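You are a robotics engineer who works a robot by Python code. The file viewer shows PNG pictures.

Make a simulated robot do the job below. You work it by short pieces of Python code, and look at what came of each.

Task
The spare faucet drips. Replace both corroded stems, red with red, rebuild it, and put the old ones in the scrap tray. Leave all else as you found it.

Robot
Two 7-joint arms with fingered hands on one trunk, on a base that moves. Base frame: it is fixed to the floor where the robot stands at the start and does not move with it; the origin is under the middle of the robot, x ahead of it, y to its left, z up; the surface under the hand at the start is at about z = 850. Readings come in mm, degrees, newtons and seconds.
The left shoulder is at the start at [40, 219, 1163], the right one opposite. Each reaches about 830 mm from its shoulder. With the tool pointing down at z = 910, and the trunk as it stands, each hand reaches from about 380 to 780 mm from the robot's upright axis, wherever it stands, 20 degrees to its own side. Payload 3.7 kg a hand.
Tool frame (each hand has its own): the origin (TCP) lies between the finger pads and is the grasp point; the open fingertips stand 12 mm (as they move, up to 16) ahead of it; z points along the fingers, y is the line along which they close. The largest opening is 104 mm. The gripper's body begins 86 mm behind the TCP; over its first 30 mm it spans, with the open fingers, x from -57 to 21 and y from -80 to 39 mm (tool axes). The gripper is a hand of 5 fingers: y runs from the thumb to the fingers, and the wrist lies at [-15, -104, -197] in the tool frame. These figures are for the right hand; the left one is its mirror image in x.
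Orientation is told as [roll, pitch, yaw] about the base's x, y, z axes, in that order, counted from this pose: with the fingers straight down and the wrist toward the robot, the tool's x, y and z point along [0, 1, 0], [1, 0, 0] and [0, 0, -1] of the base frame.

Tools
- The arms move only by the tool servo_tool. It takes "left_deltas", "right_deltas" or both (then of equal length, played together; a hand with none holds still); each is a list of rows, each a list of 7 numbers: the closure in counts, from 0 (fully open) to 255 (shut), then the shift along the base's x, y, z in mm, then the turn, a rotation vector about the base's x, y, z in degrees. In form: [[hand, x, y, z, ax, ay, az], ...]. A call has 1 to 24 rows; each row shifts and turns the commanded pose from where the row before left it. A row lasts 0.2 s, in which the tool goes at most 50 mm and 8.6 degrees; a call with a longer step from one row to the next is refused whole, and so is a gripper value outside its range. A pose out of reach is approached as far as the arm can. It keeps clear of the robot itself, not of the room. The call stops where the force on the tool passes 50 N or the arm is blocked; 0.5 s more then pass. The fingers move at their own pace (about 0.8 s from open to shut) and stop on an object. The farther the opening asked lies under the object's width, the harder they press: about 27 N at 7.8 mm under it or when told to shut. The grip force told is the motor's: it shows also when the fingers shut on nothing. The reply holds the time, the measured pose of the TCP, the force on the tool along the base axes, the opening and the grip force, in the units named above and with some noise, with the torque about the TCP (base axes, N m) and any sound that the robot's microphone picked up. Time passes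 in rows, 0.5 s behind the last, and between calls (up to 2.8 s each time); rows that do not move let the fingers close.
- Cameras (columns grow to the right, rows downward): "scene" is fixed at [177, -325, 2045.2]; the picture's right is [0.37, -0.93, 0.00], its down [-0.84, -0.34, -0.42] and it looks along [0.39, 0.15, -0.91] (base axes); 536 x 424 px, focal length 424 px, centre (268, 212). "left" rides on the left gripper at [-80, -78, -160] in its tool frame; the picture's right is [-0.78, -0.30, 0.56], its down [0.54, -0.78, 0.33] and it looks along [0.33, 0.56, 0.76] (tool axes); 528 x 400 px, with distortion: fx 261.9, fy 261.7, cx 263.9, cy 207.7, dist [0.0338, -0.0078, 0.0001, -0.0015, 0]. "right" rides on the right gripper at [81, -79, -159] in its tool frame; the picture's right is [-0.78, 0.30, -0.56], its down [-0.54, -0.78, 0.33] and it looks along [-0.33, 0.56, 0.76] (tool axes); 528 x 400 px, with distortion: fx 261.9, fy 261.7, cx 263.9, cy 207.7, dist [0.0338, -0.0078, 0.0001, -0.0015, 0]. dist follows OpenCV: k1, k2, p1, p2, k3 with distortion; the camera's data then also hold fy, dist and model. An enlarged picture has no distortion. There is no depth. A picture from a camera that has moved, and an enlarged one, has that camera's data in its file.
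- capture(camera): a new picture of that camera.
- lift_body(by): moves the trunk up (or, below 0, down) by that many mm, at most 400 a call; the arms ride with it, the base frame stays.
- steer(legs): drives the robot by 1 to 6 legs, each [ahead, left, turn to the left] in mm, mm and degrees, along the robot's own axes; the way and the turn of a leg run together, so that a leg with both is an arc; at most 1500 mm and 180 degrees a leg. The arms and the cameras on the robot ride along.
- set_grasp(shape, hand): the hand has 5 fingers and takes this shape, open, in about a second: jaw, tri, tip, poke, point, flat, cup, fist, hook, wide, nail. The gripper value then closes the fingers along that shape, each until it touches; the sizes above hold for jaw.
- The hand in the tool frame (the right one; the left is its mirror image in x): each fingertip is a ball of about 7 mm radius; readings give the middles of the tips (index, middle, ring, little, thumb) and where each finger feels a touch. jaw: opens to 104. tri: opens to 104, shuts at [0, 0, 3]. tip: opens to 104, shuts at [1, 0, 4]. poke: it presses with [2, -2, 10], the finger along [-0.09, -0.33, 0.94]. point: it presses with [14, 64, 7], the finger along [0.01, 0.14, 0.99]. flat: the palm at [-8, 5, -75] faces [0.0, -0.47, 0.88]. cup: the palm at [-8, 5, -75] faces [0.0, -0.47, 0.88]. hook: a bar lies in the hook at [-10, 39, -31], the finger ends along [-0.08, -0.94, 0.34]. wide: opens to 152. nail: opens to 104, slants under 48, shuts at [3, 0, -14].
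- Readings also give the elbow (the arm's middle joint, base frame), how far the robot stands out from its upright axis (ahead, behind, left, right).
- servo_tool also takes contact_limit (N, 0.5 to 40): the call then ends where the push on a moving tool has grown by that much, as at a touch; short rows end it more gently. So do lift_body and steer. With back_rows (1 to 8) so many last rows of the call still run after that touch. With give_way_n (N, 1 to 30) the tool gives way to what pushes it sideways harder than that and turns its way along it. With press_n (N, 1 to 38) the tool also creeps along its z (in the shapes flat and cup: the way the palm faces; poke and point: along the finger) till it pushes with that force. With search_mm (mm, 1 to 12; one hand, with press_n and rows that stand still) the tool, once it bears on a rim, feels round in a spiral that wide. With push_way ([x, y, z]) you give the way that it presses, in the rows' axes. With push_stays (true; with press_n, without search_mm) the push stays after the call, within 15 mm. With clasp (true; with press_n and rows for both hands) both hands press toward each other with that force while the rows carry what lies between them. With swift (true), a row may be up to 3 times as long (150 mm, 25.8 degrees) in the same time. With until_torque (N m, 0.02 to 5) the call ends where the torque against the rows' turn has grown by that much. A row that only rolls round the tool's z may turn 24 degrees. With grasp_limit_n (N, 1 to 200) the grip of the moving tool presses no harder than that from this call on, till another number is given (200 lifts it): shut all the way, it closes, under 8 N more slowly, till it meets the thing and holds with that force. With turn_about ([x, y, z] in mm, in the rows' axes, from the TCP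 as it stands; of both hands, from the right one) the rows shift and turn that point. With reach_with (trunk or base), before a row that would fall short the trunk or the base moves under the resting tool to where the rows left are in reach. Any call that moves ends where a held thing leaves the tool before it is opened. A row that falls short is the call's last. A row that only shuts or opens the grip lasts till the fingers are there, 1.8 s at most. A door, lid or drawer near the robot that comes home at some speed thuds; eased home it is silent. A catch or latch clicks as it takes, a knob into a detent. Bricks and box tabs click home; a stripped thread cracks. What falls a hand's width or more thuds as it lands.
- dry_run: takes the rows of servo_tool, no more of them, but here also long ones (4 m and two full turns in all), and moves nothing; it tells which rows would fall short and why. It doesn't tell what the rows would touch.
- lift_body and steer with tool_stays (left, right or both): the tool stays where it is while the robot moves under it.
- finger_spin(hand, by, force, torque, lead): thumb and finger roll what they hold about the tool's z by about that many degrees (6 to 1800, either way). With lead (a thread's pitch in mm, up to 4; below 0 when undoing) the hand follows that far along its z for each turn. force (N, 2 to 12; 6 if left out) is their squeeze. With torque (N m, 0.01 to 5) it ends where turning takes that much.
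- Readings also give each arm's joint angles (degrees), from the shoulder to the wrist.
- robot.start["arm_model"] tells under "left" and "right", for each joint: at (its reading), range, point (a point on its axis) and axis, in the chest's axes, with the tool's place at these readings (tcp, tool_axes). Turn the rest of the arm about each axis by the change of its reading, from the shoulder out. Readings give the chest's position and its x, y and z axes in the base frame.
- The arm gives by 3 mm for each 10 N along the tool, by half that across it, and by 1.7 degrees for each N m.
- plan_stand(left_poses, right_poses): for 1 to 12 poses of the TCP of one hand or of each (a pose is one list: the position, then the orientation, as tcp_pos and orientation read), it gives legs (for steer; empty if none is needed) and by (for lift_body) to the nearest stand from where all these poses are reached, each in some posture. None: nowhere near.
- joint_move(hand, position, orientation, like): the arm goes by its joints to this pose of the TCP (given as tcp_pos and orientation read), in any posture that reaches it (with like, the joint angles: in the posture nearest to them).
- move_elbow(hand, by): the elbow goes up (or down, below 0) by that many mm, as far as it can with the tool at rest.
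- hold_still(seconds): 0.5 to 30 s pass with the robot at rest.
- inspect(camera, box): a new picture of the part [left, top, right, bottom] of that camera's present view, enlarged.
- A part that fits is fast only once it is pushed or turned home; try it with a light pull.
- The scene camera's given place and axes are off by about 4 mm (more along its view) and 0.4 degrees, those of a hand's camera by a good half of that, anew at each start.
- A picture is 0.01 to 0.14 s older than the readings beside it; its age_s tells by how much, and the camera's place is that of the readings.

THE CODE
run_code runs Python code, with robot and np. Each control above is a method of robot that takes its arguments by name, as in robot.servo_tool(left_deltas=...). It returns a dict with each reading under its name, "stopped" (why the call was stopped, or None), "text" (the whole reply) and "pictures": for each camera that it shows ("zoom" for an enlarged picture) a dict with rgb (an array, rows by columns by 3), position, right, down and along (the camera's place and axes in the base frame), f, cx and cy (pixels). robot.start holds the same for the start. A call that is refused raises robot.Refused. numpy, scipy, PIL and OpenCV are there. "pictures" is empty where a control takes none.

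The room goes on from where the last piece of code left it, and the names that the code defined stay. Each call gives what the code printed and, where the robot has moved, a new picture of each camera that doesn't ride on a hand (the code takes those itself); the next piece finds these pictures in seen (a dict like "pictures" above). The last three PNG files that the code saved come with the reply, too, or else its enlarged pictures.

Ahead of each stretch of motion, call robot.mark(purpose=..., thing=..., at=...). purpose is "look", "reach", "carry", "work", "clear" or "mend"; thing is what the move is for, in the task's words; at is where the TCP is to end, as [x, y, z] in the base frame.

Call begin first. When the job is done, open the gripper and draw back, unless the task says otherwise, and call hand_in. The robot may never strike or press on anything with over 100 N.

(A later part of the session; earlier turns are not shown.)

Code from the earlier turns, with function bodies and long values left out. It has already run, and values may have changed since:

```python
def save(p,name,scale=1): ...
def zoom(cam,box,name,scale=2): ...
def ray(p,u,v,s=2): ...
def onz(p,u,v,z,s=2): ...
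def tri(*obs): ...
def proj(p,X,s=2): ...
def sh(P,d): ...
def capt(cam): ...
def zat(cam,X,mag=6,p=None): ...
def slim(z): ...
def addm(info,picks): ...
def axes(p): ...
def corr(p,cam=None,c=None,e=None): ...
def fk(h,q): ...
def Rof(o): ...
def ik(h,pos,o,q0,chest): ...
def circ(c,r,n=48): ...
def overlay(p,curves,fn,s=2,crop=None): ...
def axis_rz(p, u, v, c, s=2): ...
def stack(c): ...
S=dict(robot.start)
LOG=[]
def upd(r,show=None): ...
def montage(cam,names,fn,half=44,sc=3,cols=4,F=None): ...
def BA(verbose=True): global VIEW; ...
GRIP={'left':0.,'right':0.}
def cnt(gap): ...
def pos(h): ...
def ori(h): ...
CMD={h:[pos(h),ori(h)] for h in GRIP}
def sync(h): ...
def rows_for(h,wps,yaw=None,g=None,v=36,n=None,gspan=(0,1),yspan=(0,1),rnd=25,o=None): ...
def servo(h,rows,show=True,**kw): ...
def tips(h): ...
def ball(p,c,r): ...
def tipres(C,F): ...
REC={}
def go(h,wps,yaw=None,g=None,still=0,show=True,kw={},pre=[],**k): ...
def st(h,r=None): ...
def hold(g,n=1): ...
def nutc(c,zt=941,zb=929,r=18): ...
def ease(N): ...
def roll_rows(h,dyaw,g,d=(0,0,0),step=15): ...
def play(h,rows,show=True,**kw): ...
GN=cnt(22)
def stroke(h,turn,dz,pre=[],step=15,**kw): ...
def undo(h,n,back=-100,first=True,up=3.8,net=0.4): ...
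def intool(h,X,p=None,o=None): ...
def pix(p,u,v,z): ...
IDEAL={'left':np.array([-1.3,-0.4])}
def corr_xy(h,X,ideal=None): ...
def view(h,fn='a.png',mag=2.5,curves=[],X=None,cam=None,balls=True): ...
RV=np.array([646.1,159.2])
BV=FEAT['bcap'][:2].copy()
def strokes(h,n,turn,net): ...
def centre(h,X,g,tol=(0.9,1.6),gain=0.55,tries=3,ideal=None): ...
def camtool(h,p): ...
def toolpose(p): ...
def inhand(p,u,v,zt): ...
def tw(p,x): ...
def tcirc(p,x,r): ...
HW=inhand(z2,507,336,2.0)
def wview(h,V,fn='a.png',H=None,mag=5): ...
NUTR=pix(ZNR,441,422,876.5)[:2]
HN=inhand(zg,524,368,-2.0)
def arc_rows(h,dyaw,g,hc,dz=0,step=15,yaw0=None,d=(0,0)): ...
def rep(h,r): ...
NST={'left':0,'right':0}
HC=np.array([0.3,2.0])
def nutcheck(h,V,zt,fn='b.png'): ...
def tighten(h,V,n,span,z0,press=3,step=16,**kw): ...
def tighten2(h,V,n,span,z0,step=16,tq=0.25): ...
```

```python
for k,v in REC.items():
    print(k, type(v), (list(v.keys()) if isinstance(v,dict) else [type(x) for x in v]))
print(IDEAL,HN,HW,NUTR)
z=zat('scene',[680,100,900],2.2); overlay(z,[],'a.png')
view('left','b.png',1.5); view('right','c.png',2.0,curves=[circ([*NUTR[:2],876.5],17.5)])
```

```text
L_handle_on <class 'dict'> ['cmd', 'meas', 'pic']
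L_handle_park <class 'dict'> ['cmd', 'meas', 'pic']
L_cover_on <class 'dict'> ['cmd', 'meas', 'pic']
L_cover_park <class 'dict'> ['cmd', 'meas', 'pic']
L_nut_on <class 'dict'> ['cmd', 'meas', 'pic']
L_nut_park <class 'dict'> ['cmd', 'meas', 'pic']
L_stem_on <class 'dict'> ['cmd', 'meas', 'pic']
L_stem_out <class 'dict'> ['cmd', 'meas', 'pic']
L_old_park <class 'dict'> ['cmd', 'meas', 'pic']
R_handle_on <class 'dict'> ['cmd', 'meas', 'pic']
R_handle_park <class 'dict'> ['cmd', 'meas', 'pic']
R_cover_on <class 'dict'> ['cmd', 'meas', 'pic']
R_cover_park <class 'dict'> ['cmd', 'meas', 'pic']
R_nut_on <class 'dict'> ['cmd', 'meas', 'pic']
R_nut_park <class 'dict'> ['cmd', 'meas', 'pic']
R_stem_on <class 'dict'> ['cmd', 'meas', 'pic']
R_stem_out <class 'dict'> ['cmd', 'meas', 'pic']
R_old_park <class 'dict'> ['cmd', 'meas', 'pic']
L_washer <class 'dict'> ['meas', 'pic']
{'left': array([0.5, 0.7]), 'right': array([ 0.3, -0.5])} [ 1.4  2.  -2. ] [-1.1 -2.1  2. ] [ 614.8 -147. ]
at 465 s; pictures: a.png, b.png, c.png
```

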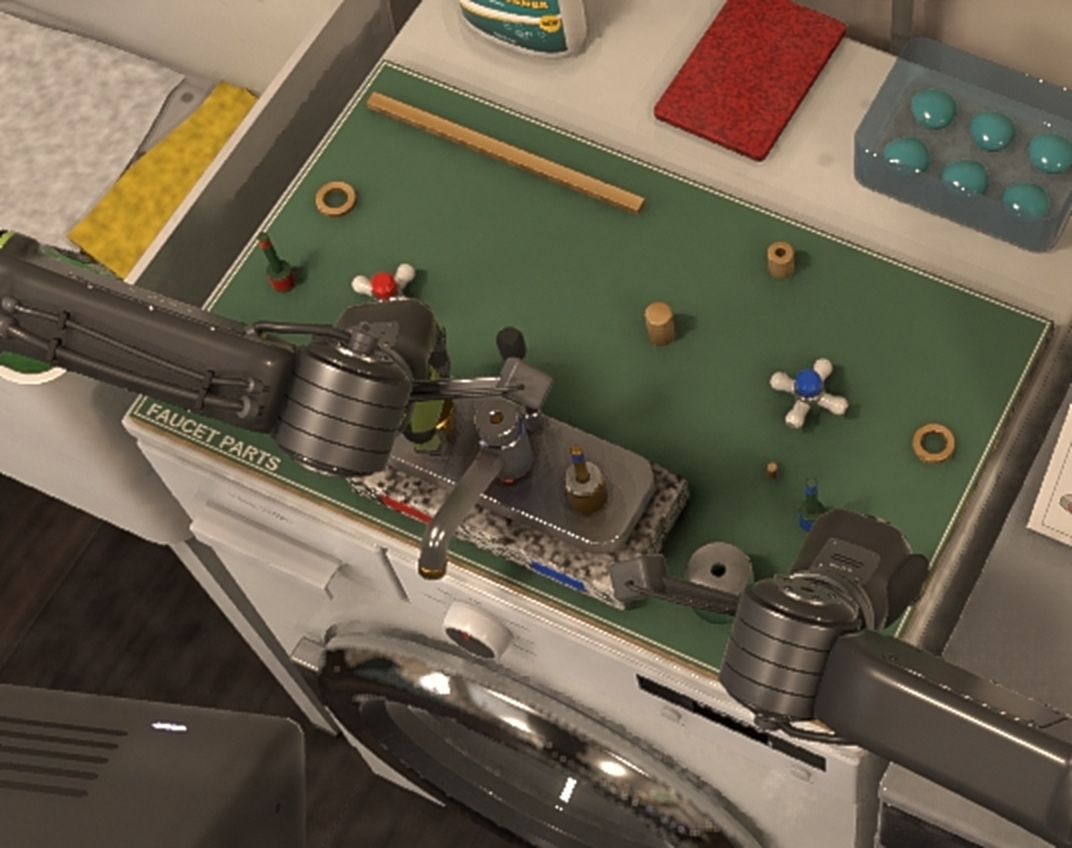

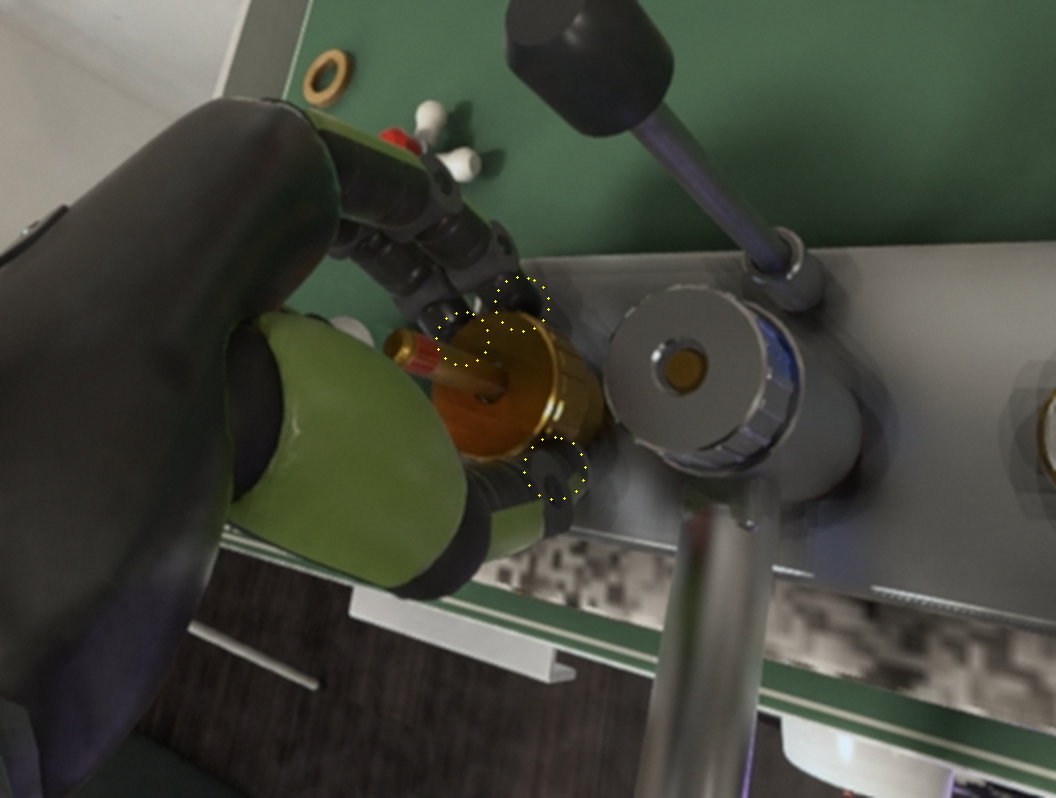

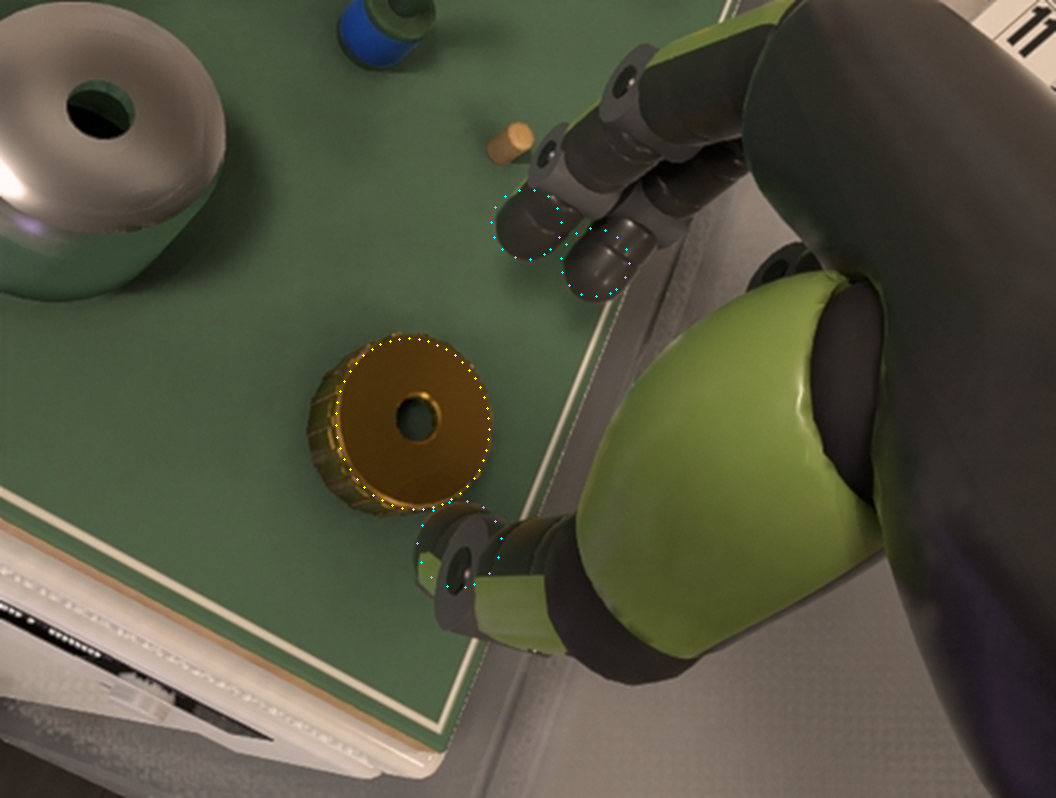

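```python
import re,ast
def parse(t):
    d={}
    for l in t.split('\n'):
        if ': ' in l:
            k,v=l.split(': ',1); d[k]=v
        else: d.setdefault('msg',[]).append(l)
    return d
for i,t in enumerate(LOG):
    d=parse(t)
    for h in ['left','right']:
        try:
            p=ast.literal_eval(d[h+'_tcp_pos']); V=RV if h=='left' else BV
            if np.linalg.norm(np.array(p[:2])-V[:2])<6 and 925<p[2]<952 and d[h+'_shape']in('tri','tip','jaw') and float(d[h+'_grasp_force'])>3:
                extra=[l for l in t.split('\n') if not l.startswith(('clock','left','right','trunk','robot x','stands','chest'))]
                print(i,d['clock'],h[0],p,d[h+'_orientation'],'F',d[h+'_force'],'T',d[h+'_torque'],d[h+'_finger_gap'],d[h+'_grasp_force'],d[h+'_shape'],[e[:150] for e in extra])
        except Exception as e: pass
```

```text
-0.05] 28.2 12.2 tip []
30 95.8 l [646.9, 161.1, 943.5] [-0.3, -0.3, -30.1] F [0.9, 1.4, 0.3] T [-0.03, -0.03, 0.05] 29.0 11.4 tip []
31 98.1 l [646.2, 159.8, 944.0] [0.1, -0.3, 59.9] F [-1.2, -1.0, -2.3] T [-0.03, -0.01, -0.04] 29.7 12.0 tip []
32 102.0 l [649.2, 161.7, 943.9] [-0.2, -0.2, -30.1] F [-0.7, 1.2, 0.3] T [-0.01, 0.0, -0.01] 31.7 11.7 tip []
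33 104.1 l [646.2, 160.2, 944.7] [-0.1, -0.5, 60.1] F [-2.3, 2.0, -2.9] T [0.01, -0.01, -0.03] 30.1 11.9 tip []
34 108.0 l [646.8, 159.8, 944.0] [-0.1, -0.3, -29.7] F [-1.0, 0.1, -0.4] T [0.02, 0.01, -0.01] 28.6 12.3 tip []
35 110.2 l [645.6, 159.4, 945.6] [-0.1, 0.1, 59.9] F [0.1, 0.6, -3.4] T [-0.01, 0.0, -0.05] 28.6 12.1 tip []
36 111.5 l [645.6, 159.8, 948.6] [-0.1, -0.1, 59.8] F [-3.8, 0.2, 3.7] T [0.04, 0.03, -0.01] 27.6 11.6 tip ["stopped in row 4 (left hand): the force on the tool changed by as much as was asked; the commanded pose now lies on the row's line, as far along as th"]
38 116.4 l [646.8, 161.0, 939.7] [-0.1, -0.4, -29.7] F [0.8, -0.4, 0.9] T [0.0, 0.01, 0.01] 34.0 12.0 tip []
39 118.5 l [645.3, 160.6, 941.2] [0.0, -0.2, 59.9] F [-0.5, 0.4, -3.8] T [0.03, 0.0, -0.07] 33.1 11.9 tip []
40 122.2 l [647.0, 158.9, 939.5] [-0.4, -0.2, -29.6] F [0.4, 0.0, -0.7] T [-0.01, 0.01, -0.01] 32.6 11.9 tip []
41 124.4 l [646.1, 159.6, 939.9] [-0.1, -0.2, 59.9] F [0.3, 1.3, -3.9] T [0.0, -0.02, -0.04] 29.8 11.5 tip []
42 128.8 l [647.8, 159.5, 939.4] [-0.1, -0.2, -29.6] F [1.6, 1.0, 0.5] T [-0.02, 0.0, 0.0] 29.8 12.2 tip []
43 130.9 l [645.5, 159.6, 941.4] [0.1, -0.3, 60.0] F [-0.2, 1.6, -1.7] T [0.07, 0.02, -0.03] 28.6 12.5 tip []
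44 132.1 l [646.9, 158.1, 942.3] [-0.1, -0.2, 59.9] F [1.8, 1.4, -2.1] T [0.0, 0.03, -0.01] 29.2 12.0 tip ["stopped in row 4 (left hand): the force on the tool changed by as much as was asked; the commanded pose now lies on the row's line, as far along as th"]
45 136.0 l [645.5, 160.3, 940.3] [-0.3, -0.3, -34.7] F [2.1, 0.1, -0.2] T [-0.01, 0.01, 0.01] 30.6 11.8 tip []
46 139.0 l [647.2, 159.4, 943.7] [0.0, -0.1, 65.3] F [-1.0, 0.3, -0.1] T [0.01, -0.04, 0.0] 30.1 11.8 tip []
87 214.8 r [639.2, 38.9, 941.4] [-0.1, -0.1, -48.4] F [-0.6, -1.1, -0.7] T [0.08, -0.04, -0.01] 40.3 9.9 tip []
95 227.3 r [638.2, 40.2, 939.5] [0.3, -0.1, -68.2] F [-0.1, -2.3, 0.5] T [0.11, -0.09, -0.01] 33.0 10.6 tip []
96 230.1 r [639.4, 39.3, 940.4] [-0.1, -0.1, 30.0] F [0.0, -1.5, -0.8] T [-0.01, -0.01, -0.02] 33.3 6.6 tip []
97 235.6 r [639.2, 39.5, 940.1] [-0.3, -0.2, 30.3] F [1.6, 0.4, -2.7] T [0.05, 0.0, -0.06] 29.8 12.4 tip []
98 241.1 r [640.3, 38.1, 940.1] [-0.2, -0.1, 30.1] F [1.0, -1.0, 1.5] T [0.01, -0.02, -0.03] 30.7 12.0 tip []
99 246.3 r [640.1, 40.1, 939.3] [0.1, 0.1, 30.0] F [1.8, -1.1, 0.1] T [0.03, 0.01, -0.05] 31.8 11.9 tip []
100 251.6 r [638.9, 39.8, 939.0] [-0.3, 0.1, 30.3] F [0.4, -0.6, 0.6] T [0.01, 0.01, -0.05] 32.1 8.6 tip []
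101 257.5 r [640.7, 39.1, 940.2] [-0.2, 0.1, 30.4] F [2.8, 0.1, 0.4] T [-0.01, -0.06, 0.01] 30.1 12.1 tip []
102 262.9 r [641.0, 38.9, 940.7] [0.0, 0.1, 30.3] F [-0.8, -0.7, 0.1] T [0.0, 0.01, -0.01] 30.1 12.1 tip []
103 268.3 r [640.8, 38.8, 940.0] [0.0, 0.1, 30.1] F [-0.1, -2.7, 0.7] T [0.03, 0.01, 0.0] 29.2 11.8 tip []
104 273.7 r [640.6, 38.9, 940.1] [-0.1, -0.3, 30.5] F [3.0, -1.5, 1.6] T [0.02, -0.05, -0.03] 31.6 12.2 tip []
105 277.5 r [639.5, 40.3, 942.2] [-0.1, 0.0, -67.7] F [0.5, -1.3, -0.4] T [-0.01, -0.01, -0.04] 30.8 11.8 tip []
106 279.9 r [639.2, 38.7, 943.4] [0.0, 0.1, 30.4] F [2.5, -2.1, -4.5] T [0.0, 0.02, 0.01] 29.8 12.7 tip []
107 284.2 r [640.0, 39.8, 939.2] [0.0, -0.2, -67.7] F [-0.1, -1.1, -0.3] T [0.0, -0.01, -0.03] 32.8 12.0 tip []
108 286.3 r [640.2, 39.2, 940.9] [0.1, -0.3, 30.4] F [2.7, -2.1, -6.1] T [-0.02, -0.03, -0.02] 30.8 11.6 tip []
109 291.1 r [639.0, 38.3, 940.8] [0.1, -0.1, -67.6] F [0.9, -0.2, 0.3] T [-0.01, -0.04, 0.03] 31.3 11.7 tip []
110 293.5 r [639.4, 37.6, 945.1] [0.1, -0.2, 30.5] F [-0.5, 0.0, -0.5] T [0.03, -0.02, 0.0] 30.7 12.0 tip []
145 348.2 l [645.1, 159.5, 942.3] [-0.2, -0.2, 41.5] F [0.3, -0.3, 1.6] T [0.0, 0.0, 0.0] 18.1 4.2 tri ["stopped in row 9 (left hand): the force on the tool changed by as much as was asked; the commanded pose now lies on the row's line, as far along as th"]
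159 368.9 r [638.5, 40.0, 942.8] [0.1, -0.1, 0.5] F [0.6, 0.8, 1.4] T [0.0, -0.02, 0.03] 15.5 3.8 tri ["stopped in row 9 (right hand): the force on the tool changed by as much as was asked; the commanded pose now lies on the row's line, as far along as t"]
168 384.8 l [647.4, 158.2, 946.5] [0.0, -0.3, 62.0] F [-0.3, -0.7, 0.6] T [-0.01, 0.02, 0.03] 30.5 9.7 tri ["stopped in row 9 (left hand): the force on the tool changed by as much as was asked; the commanded pose now lies on the row's line, as far along as th"]
169 386.1 l [645.5, 156.3, 947.5] [0.0, -0.4, 62.0] F [1.7, 2.7, 0.0] T [0.03, 0.01, -0.01] 30.5 10.0 tri []
170 387.6 l [646.8, 155.9, 944.5] [0.0, -0.2, 61.9] F [-1.0, 3.2, 1.1] T [0.04, -0.01, 0.01] 30.6 10.0 tri ["stopped in row 5 (left hand): the force on the tool changed by as much as was asked; the commanded pose now lies on the row's line, as far along as th"]
171 390.3 l [645.3, 159.3, 943.3] [-0.3, -0.4, -32.9] F [0.9, 4.0, 2.0] T [0.04, 0.02, 0.02] 30.9 10.2 tri []
172 395.2 l [647.8, 156.4, 942.0] [-0.4, -0.4, 61.9] F [0.6, 1.3, 0.3] T [0.02, 0.01, -0.01] 30.9 8.7 tri []
173 397.3 l [643.6, 158.7, 940.0] [-0.1, -0.1, -33.1] F [-2.1, -1.1, 2.7] T [-0.02, 0.02, 0.06] 30.1 11.9 tri []
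174 401.4 l [647.8, 156.8, 943.6] [-0.3, -0.5, 62.0] F [1.8, 0.4, -1.0] T [0.02, -0.02, -0.02] 29.8 8.3 tri []
175 403.4 l [644.4, 159.1, 942.1] [-0.3, -0.6, -33.2] F [-1.0, -0.7, 1.8] T [-0.01, 0.03, 0.05] 29.7 12.1 tri []
176 407.5 l [648.2, 154.5, 941.1] [-0.3, -0.2, 62.0] F [0.6, 1.4, -0.2] T [0.04, -0.01, 0.03] 30.8 8.6 tri []
177 409.5 l [644.2, 158.5, 940.6] [-0.1, -0.4, -33.2] F [-2.2, 0.1, 2.6] T [-0.02, 0.02, 0.07] 30.6 11.8 tri []
178 413.4 l [646.0, 156.3, 940.3] [-0.1, -0.2, 61.9] F [-0.7, 1.5, -0.4] T [0.04, -0.01, -0.01] 29.5 8.4 tri []
179 415.5 l [645.4, 158.7, 940.0] [0.0, -0.5, -33.3] F [-1.7, -0.6, 3.4] T [-0.04, 0.03, 0.06] 28.4 11.9 tri []
180 419.6 l [647.7, 155.7, 939.1] [-0.2, -0.3, 61.7] F [1.0, 0.7, 0.1] T [0.01, -0.01, -0.02] 30.2 14.2 tri []
181 421.6 l [642.9, 158.1, 938.0] [-0.1, -0.5, -33.1] F [-3.1, -1.1, -0.1] T [0.0, 0.01, 0.03] 28.2 14.4 tri []
182 425.5 l [646.1, 157.4, 938.2] [-0.3, -0.3, 61.8] F [0.8, 2.1, -0.9] T [0.03, -0.03, -0.03] 29.5 13.0 tri []
183 427.5 l [646.3, 159.6, 938.1] [-0.1, -0.3, -33.3] F [0.7, -0.3, 0.3] T [-0.02, -0.02, 0.07] 28.5 10.0 tri []
184 431.2 l [645.8, 157.0, 937.1] [-0.3, -0.4, 61.9] F [-0.3, 1.3, 0.2] T [0.02, 0.0, 0.0] 32.1 10.0 tri []
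185 433.2 l [644.8, 160.1, 937.1] [-0.4, -0.4, -33.3] F [-1.9, 0.2, 0.0] T [0.02, -0.01, 0.03] 30.4 14.0 tri []
186 437.3 l [644.6, 156.4, 937.6] [-0.1, -0.5, 61.7] F [-0.2, 0.0, -0.4] T [-0.03, 0.02, 0.01] 31.9 10.1 tri []
187 439.4 l [644.3, 159.7, 937.6] [-0.2, -0.2, -33.1] F [-0.2, 3.1, 0.2] T [-0.01, -0.01, 0.08] 31.1 14.4 tri []
188 443.3 l [646.6, 157.1, 937.3] [-0.4, -0.4, 61.8] F [1.0, 1.0, -0.5] T [0.02, 0.04, -0.02] 30.1 9.6 tri []
189 445.3 l [645.8, 158.4, 936.7] [-0.2, -0.2, -33.2] F [-0.6, -1.3, 2.9] T [-0.02, -0.02, 0.04] 28.3 14.1 tri []
190 449.0 l [645.8, 157.1, 935.6] [-0.3, -0.4, 61.7] F [1.6, 1.2, 0.3] T [0.0, -0.03, -0.02] 29.9 14.0 tri []
191 451.8 l [645.5, 158.8, 935.7] [-0.2, -0.3, -33.2] F [-1.7, -1.9, -0.3] T [-0.06, 0.02, 0.04] 28.7 14.1 tri []
192 455.7 l [645.6, 158.5, 934.9] [-0.4, -0.3, 61.8] F [0.6, 2.3, 0.1] T [0.04, 0.0, 0.0] 31.9 11.3 tri []
193 458.6 l [645.2, 160.2, 936.5] [-0.4, -0.5, -33.1] F [3.0, 2.0, -0.1] T [-0.01, -0.03, 0.15] 29.6 13.6 tri []
194 463.3 l [645.9, 159.0, 935.7] [-0.1, -0.3, 61.8] F [-0.2, 0.8, 0.3] T [-0.01, -0.04, 0.01] 31.3 10.9 tri []
195 465.1 l [644.5, 159.1, 935.0] [0.2, -0.2, 29.6] F [0.2, 1.4, 0.0] T [-0.03, 0.0, 0.23] 30.0 12.9 tri ['stopped in row 5 (left hand): the torque grew by the amount asked; the commanded pose is now the measured one']
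at 465 s; pictures: none, as the robot has not moved
```

```python
robot.mark(purpose='clear',thing='red nut',at=[655.5,261.1,940])
c=CMD['left'][0]
r=play('left',hold(cnt(44)),show=False)
r=go('left',[[c[0]+1,c[1],1004],[655.5,261.1,1004],[655.5,261.1,940]],yaw=-28,g=cnt(58),gspan=(0.3,0.8),yspan=(0.22,0.95),rnd=24)
view('left','a.png',2.0,curves=[circ([655.5,261.1,899.5],5),circ([655.5,261.1,862],22.5)],X=[655.5,261.1,905])
robot.mark(purpose='reach',thing='blue nut',at=[614.3,-147.3,875])
r=go('right',[[614.4,-147.0,895],[614.4,-147.0,875.5]],rnd=8,v=18,kw=dict(contact_limit=6))
view('right','b.png',3.0,curves=[circ([615.3,-147.5,876.5],17.5)])
print(intool('right',[615.3,-147.5,876.5]))
```

```text
left t 469.6 pos [655.8, 261.0, 940.6] ori [-0.2, -0.1, -28.1] F [0.6, 0.9, -0.1]  T [0.0, -0.02, -0.01] gap 56.1 grip 0.1
   err [ 0.3 -0.1  0.6] [-0.2 -0.1 -0.1]
right t 471.6 pos [614.0, -148.2, 874.0] ori [0.1, 0.0, 0.5] F [-1.0, 0.0, -0.2]  T [0.04, 0.0, 0.02] gap 46.8 grip 0.0
   err [-0.4 -1.2 -1.5] [0.1 0.  0.5]
[ 0.7  1.3 -2.5]
at 472 s; pictures: scene, a.png, b.png
```

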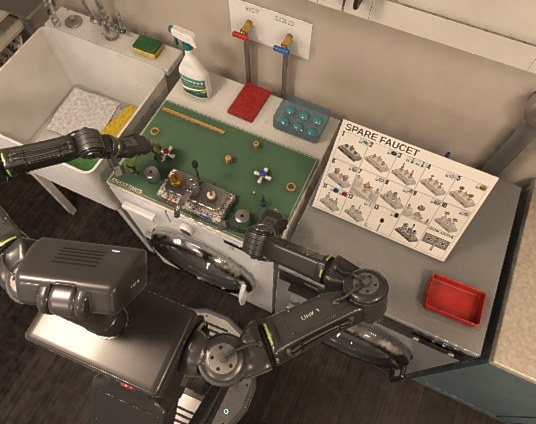

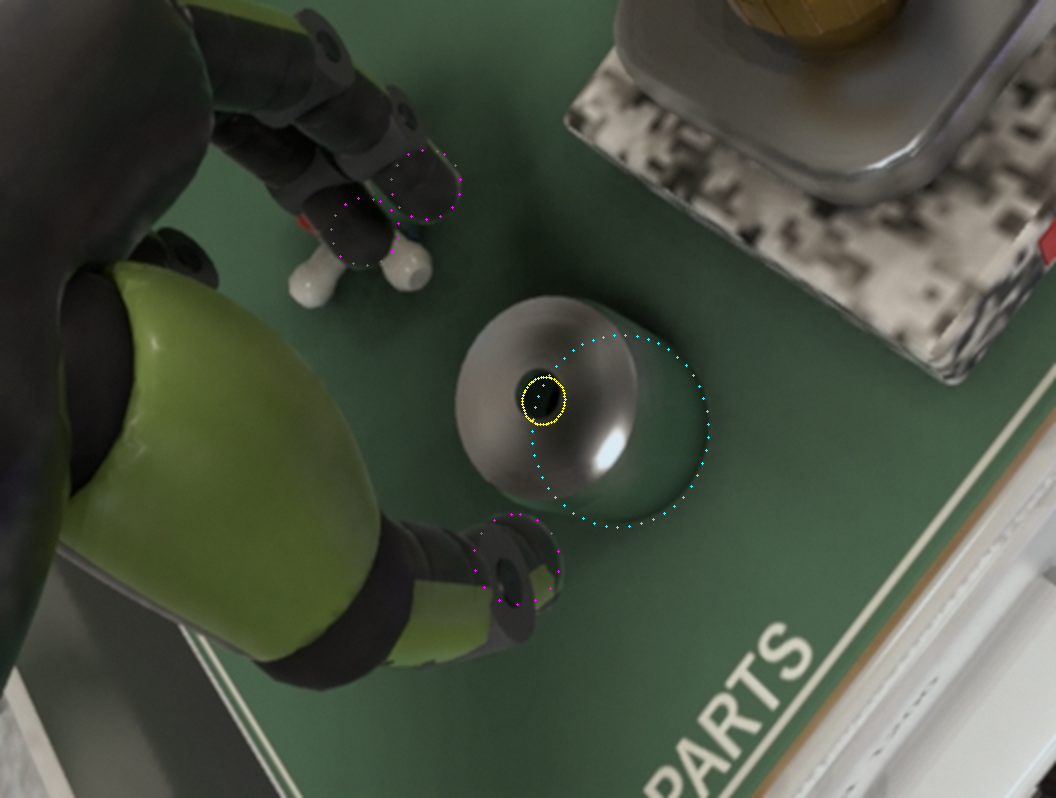

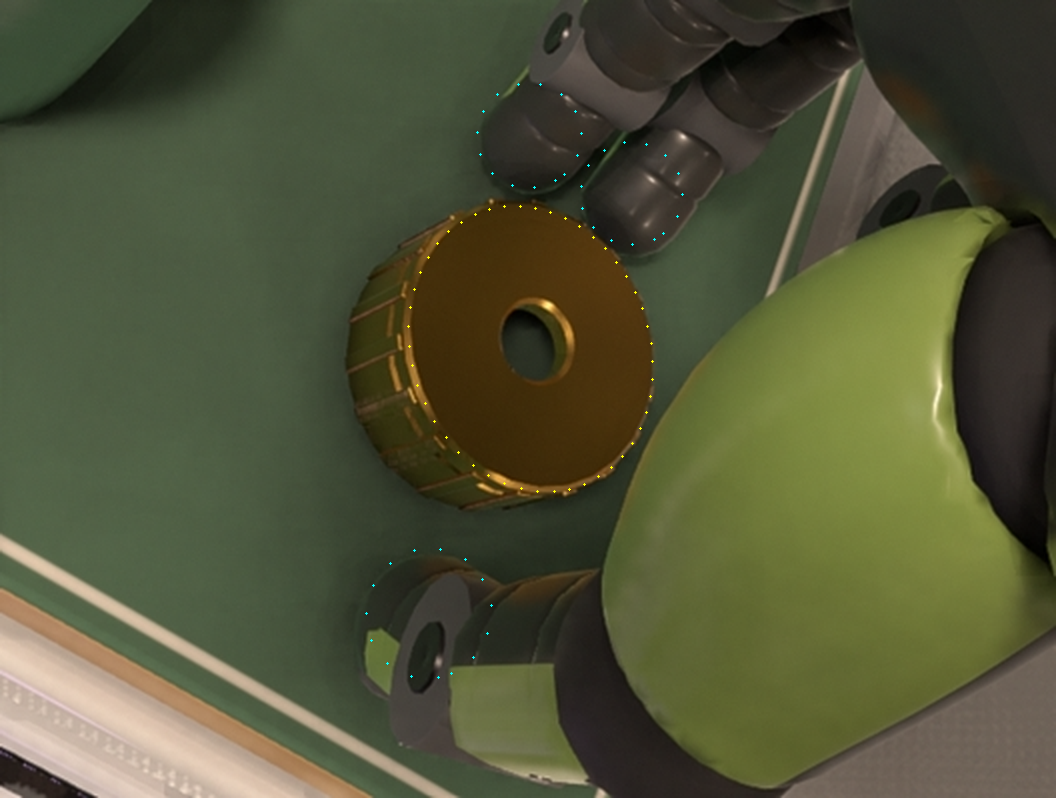

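```python
r=play('right',hold(GN),grasp_limit_n=10)
z=view('right','a.png',3.0)
print(S['right_fingertips'],r.get('right_touch'))
HNR=np.array([0,0.8,-2.5])
overlay(z,[tcirc(z,HNR,17.5),tcirc(z,HNR,4.9)],'a.png')
```

```text
right t 472.7 pos [614.0, -148.3, 874.2] ori [0.1, -0.1, 0.5] F [1.2, 0.2, -0.2] ('mean', [0.04, 0.04, -0.01]) T [0.04, 0.01, -0.01] gap 30.1 grip 9.8
   | right_touch: [[7.0, 17.3, 4.1], [-7.0, 15.7, 3.1], -, -, [-0.2, -17.2, 2.3]]
[[9.0, 22.2, 3.7], [-9.2, 20.1, 3.5], [-25.2, -6.7, -60.6], [-36.6, -8.2, -66.3], [-1.1, -22.3, 1.9]] [[7.0, 17.3, 4.1], [-7.0, 15.7, 3.1], None, None, [-0.2, -17.2, 2.3]]
at 473 s; pictures: scene, a.png
```

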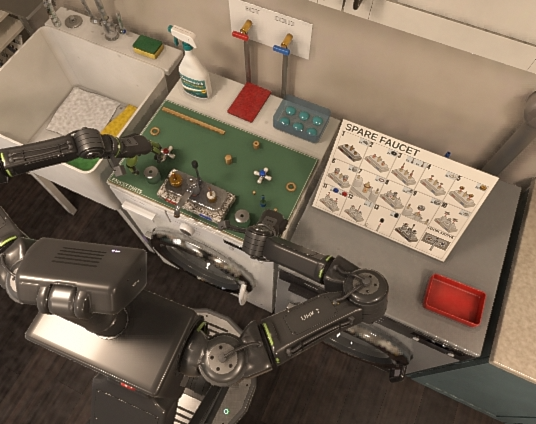

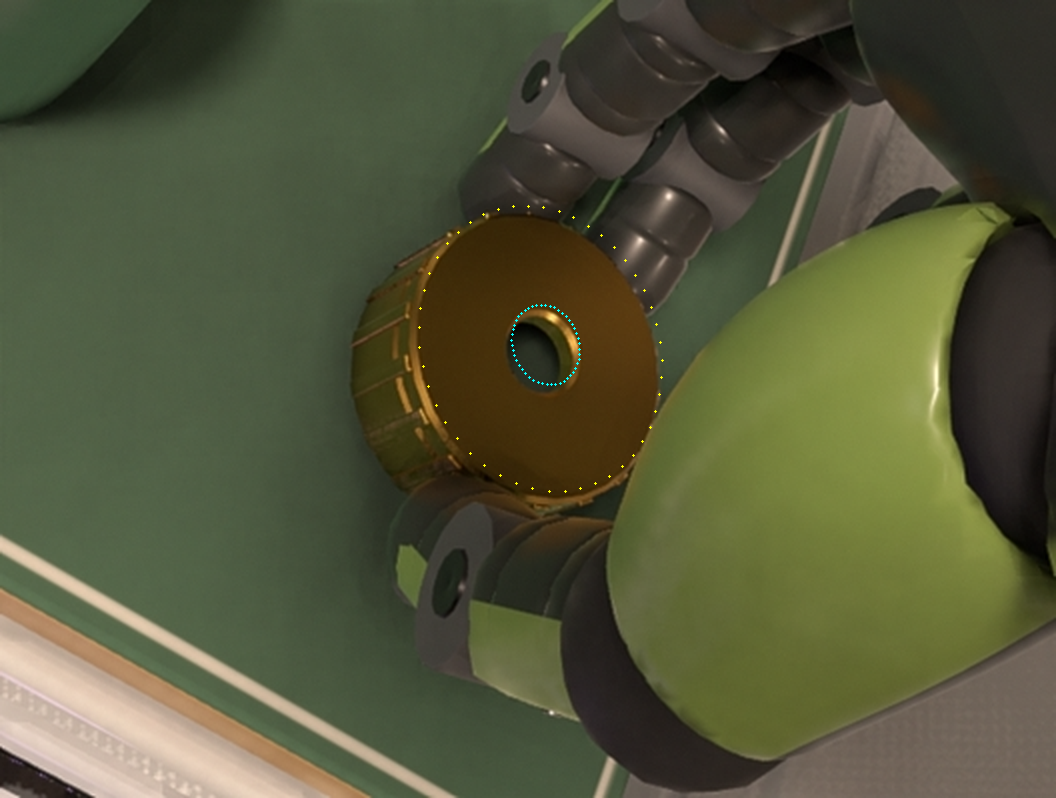

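```python
HNR=inhand(z,542,352,-2.4); print(HNR)
T=np.array(BV[:2])-(Rof([0,0,30])@HNR)[:2]
robot.mark(purpose='carry',thing='blue nut',at=[*T,944.5])
c=CMD['right'][0]
r=go('right',[[c[0],c[1],925],[T[0]-4,T[1]-75,1006],[*T,1006],[*T,984]],yaw=30,yspan=(0.15,0.85),rnd=18)
z=wview('right',BV[:2],'a.png',H=HNR,mag=4)
```

```text
[ 0.2 -0.3 -2.4]
right t 475.0 pos [638.0, 37.9, 981.5] ori [0.2, -0.1, 30.5] F [0.6, 0.4, -0.5]  T [0.0, 0.01, -0.02] gap 30.2 grip 10.1
   | right_touch: [[7.2, 16.7, 4.0], [-6.6, 15.8, 3.1], -, -, [0.6, -17.2, 2.8]]
   err [-1.8 -1.4 -2.5] [ 0.2 -0.1  0.5]
   off axis [-1.  -1.9] z 985.6
at 475 s; pictures: scene, a.png
```

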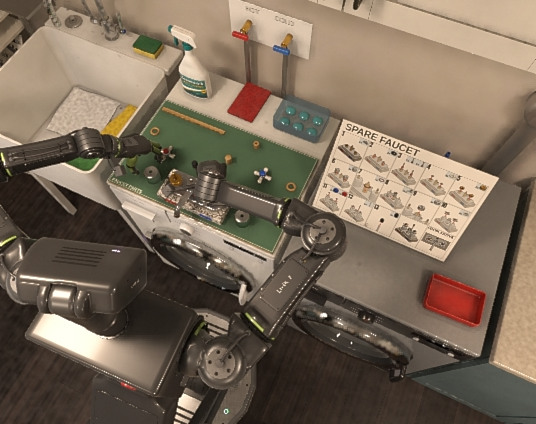

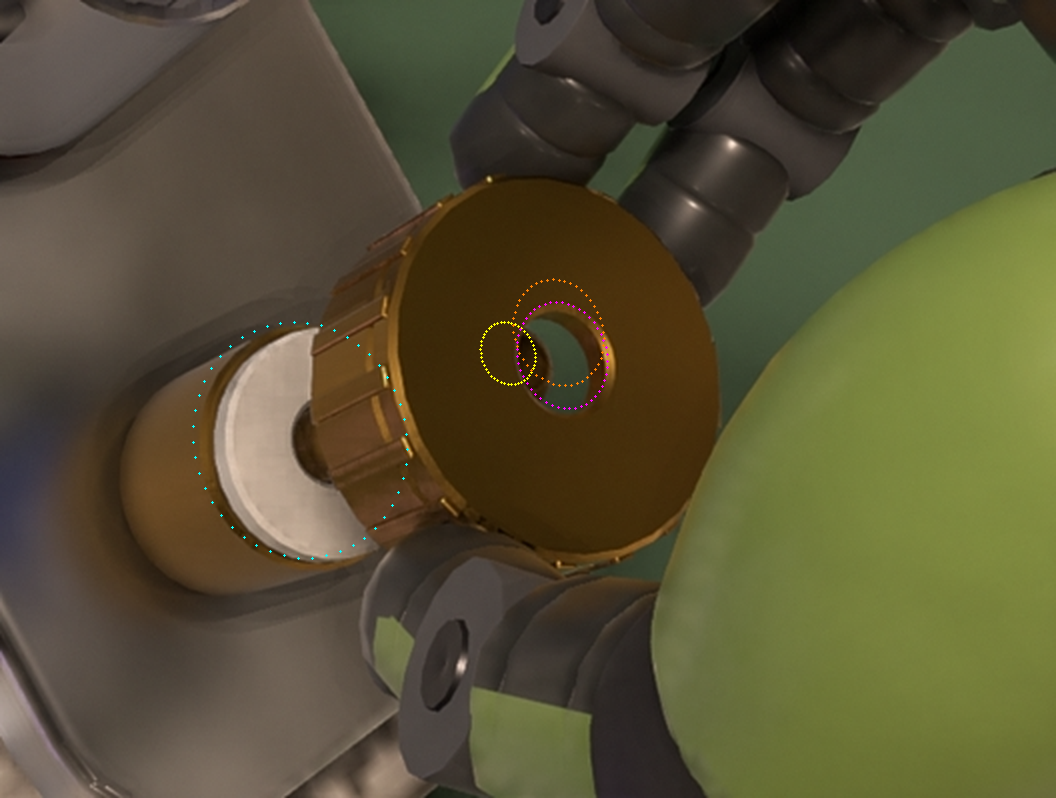

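```python
c=CMD['right'][0].copy()
r=play('right',[[GN,0.8,0.8,-1.0,0,0,0]],show=False,contact_limit=3); 
c=CMD['right'][0].copy(); print(c,pos('right'))
r=go('right',[[c[0],c[1],942]],v=5,kw=dict(contact_limit=2.5))
z=wview('right',BV[:2],'a.png',H=HNR,mag=4)
nutcheck('right',BV[:2],946.5)
```

```text
[640.6  40.1 983. ] [639.3  39.8 981.2]
right t 478.3 pos [641.3, 39.2, 944.2] ori [0.2, -0.2, 30.5] F [-0.2, -1.2, 1.6]  T [-0.01, -0.04, -0.01] gap 28.1 grip 10.0
   | right_touch: [[8.4, 17.6, 3.8], [-6.6, 15.6, 4.0], -, -, [0.5, -17.5, 2.7]]
   | stopped in row 10 (right hand): the force on the tool changed by as much as was asked; the commanded pose now lies on the row's line, as far along as the tool got
   off axis [ 1.1 -0.6] z 946.7
at 478 s; pictures: scene, a.png, b.png
```

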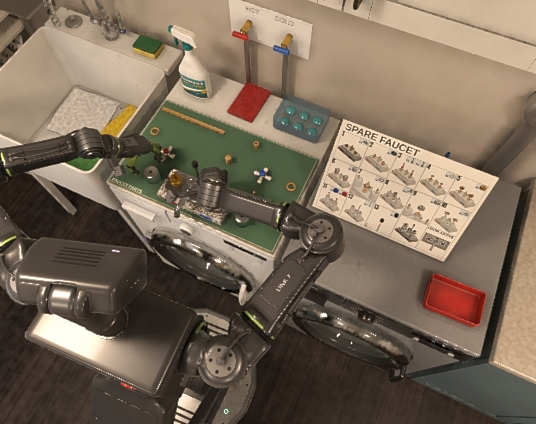

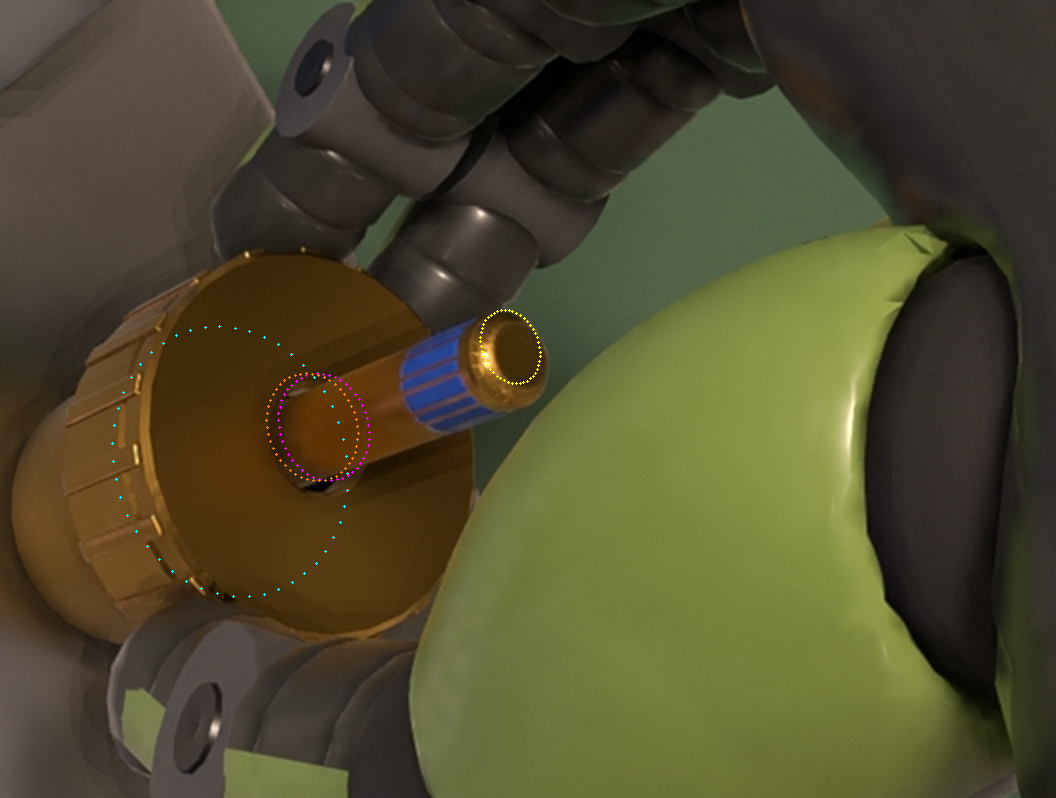

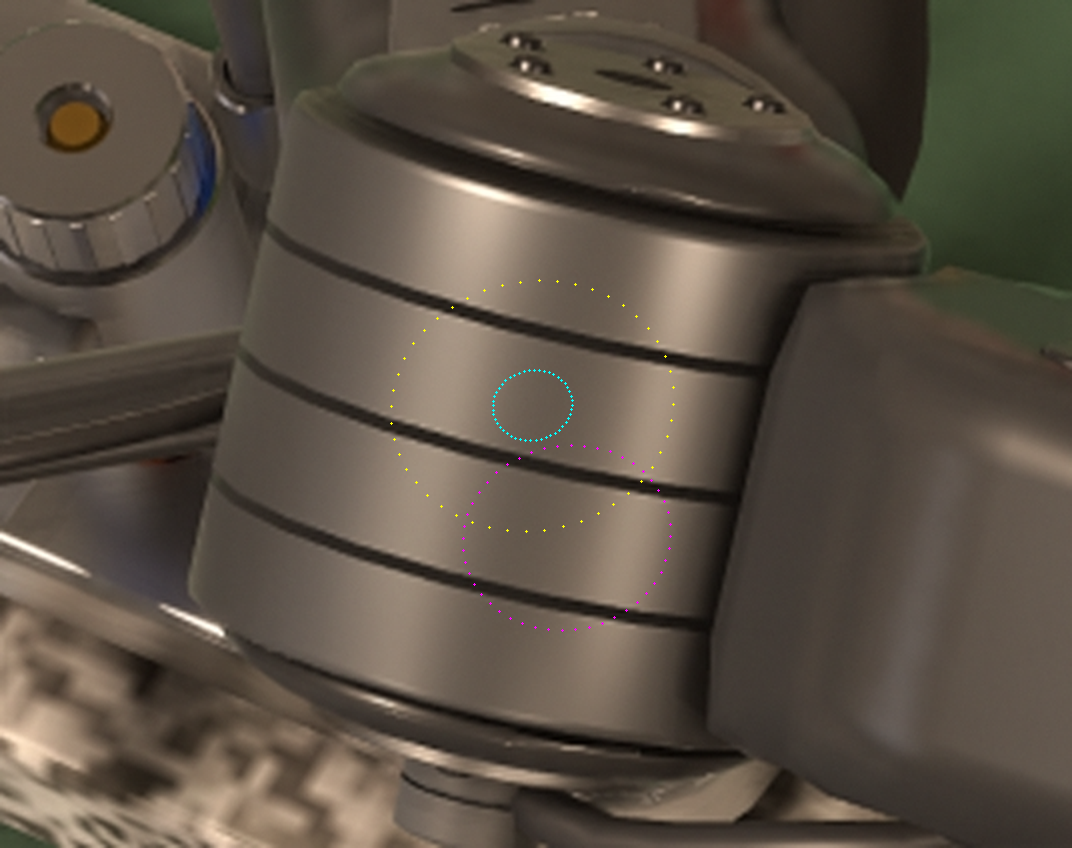

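```python
robot.mark(purpose='work',thing='blue nut',at=[BV[0],BV[1],936])
HC=np.array([0.2,0.0]); NST['right']=0
CMD['right'][0][:2]=np.array(BV[:2])+[0.4,0.0]
c=CMD['right'][0]; 
rows=arc_rows('right',-98,GN,HC,step=16,d=(-0.7,-0.6))
r=play('right',rows,press_n=4); NST['right']+=98
CMD['right'][0][:2]=np.array(BV[:2])+[0.4,0.0]; CMD['right'][0][2]=pos('right')[2]-0.6
rep('right',r)
z=wview('right',BV[:2],'a.png',H=HNR,mag=4)
nutcheck('right',BV[:2],946.1)
```

```text
right t 480.4 pos [639.9, 38.2, 942.6] ori [0.3, -0.2, -67.3] F [-0.4, 1.2, 1.9]  T [-0.03, 0.0, 0.06] gap 29.8 grip 9.9
   | right_touch: [[7.5, 16.2, 4.3], [-6.0, 14.2, 2.5], -, -, [0.8, -17.2, 2.4]]
98 [639.9, 38.2, 942.6] -67.3 F [-0.4, 1.2, 1.9] Tz 0.06 29.8 9.9 [[7.5, 16.2, 4.3], [-6.0, 14.2, 2.5], None, None, [0.8, -17.2, 2.4]] []
   off axis [ 0.1 -1.2] z 945.3
at 480 s; pictures: scene, a.png, b.png
```

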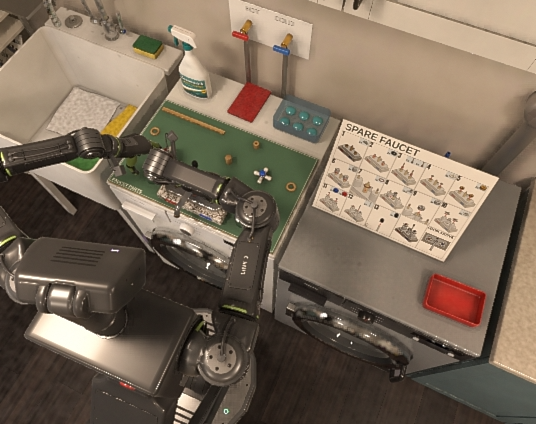

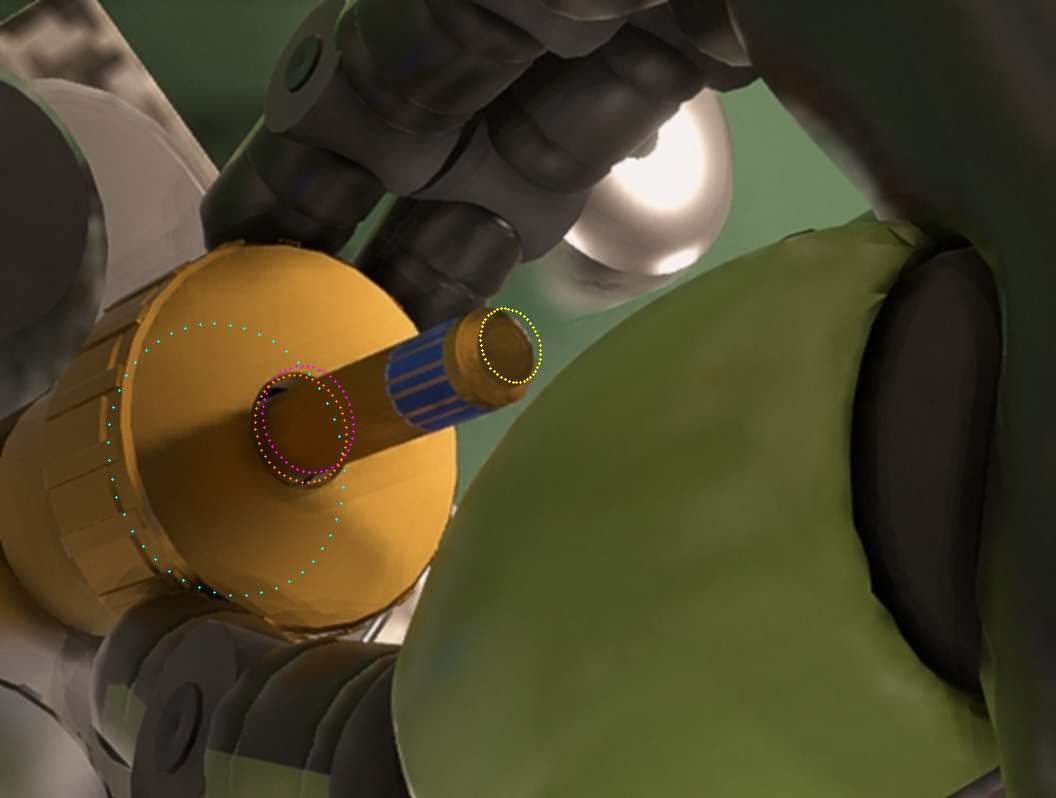

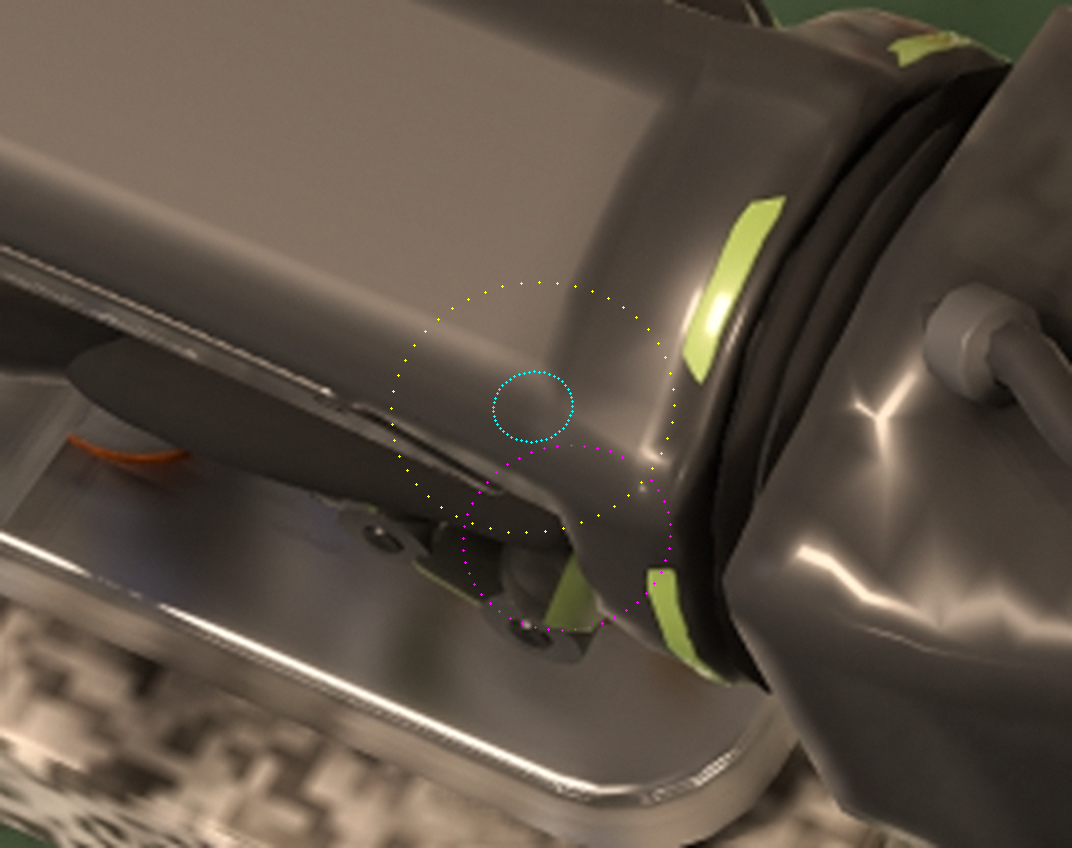

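```python
r=tighten('right',BV[:2],2,98,942.5)
if not r['stopped']: r=tighten2('right',BV[:2],4,98,941.5)
z=wview('right',BV[:2],'a.png',H=HNR,mag=4)
zl=zat('left',[*BV[:2],940],6)
if zl is not None: overlay(zl,[circ([*BV[:2],943.6],17.5),circ([*BV[:2],976.5],3)],'b.png')
```

```text
grip z 940.3 196 [638.3, 39.9, 939.5] -67.5 F [1.3, 5.4, 3.3] Tz 0.02 29.1 12.1 [[6.8, 18.3, 2.7], [-5.7, 17.8, 5.0], None, None, [0.8, -16.1, 2.7]] []
grip z 942.5 294 [638.3, 40.2, 941.3] -67.6 F [0.5, 4.4, 2.2] Tz 0.01 27.2 12.0 [[6.9, 17.1, 3.9], [-6.6, 17.0, 3.8], None, None, [-0.2, -16.3, 2.7]] []
392.2 [640.6, 39.6, 939.0] -67.9 F [2.0, 4.1, 0.9] Tz 0.02 28.4 14.3 [[7.2, 16.3, 3.9], [-7.2, 15.8, 3.3], None, None, [0.4, -17.6, 2.4]] []
490.59999999999997 [639.2, 38.4, 938.0] -68.1 F [4.0, 3.5, 1.1] Tz 0.03 28.1 13.5 [[8.4, 16.6, 3.9], [-6.7, 15.8, 3.9], None, None, [1.0, -17.3, 3.1]] []
589.1999999999999 [639.8, 39.5, 937.9] -68.1 F [3.1, 0.3, 0.5] Tz 0.03 25.7 13.6 [[6.7, 15.9, 4.3], [-7.5, 15.4, 4.0], None, None, [0.2, -17.2, 2.6]] []
686.9999999999999 [639.4, 40.0, 937.0] -67.6 F [1.3, 1.3, -0.8] Tz 0.03 27.7 13.9 [[6.8, 15.8, 4.2], [-7.4, 17.7, 4.6], None, None, [-1.3, -18.2, 2.3]] []
   off axis [ 1.5 -0.3] z 940.0
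at 517 s; pictures: scene, a.png
```

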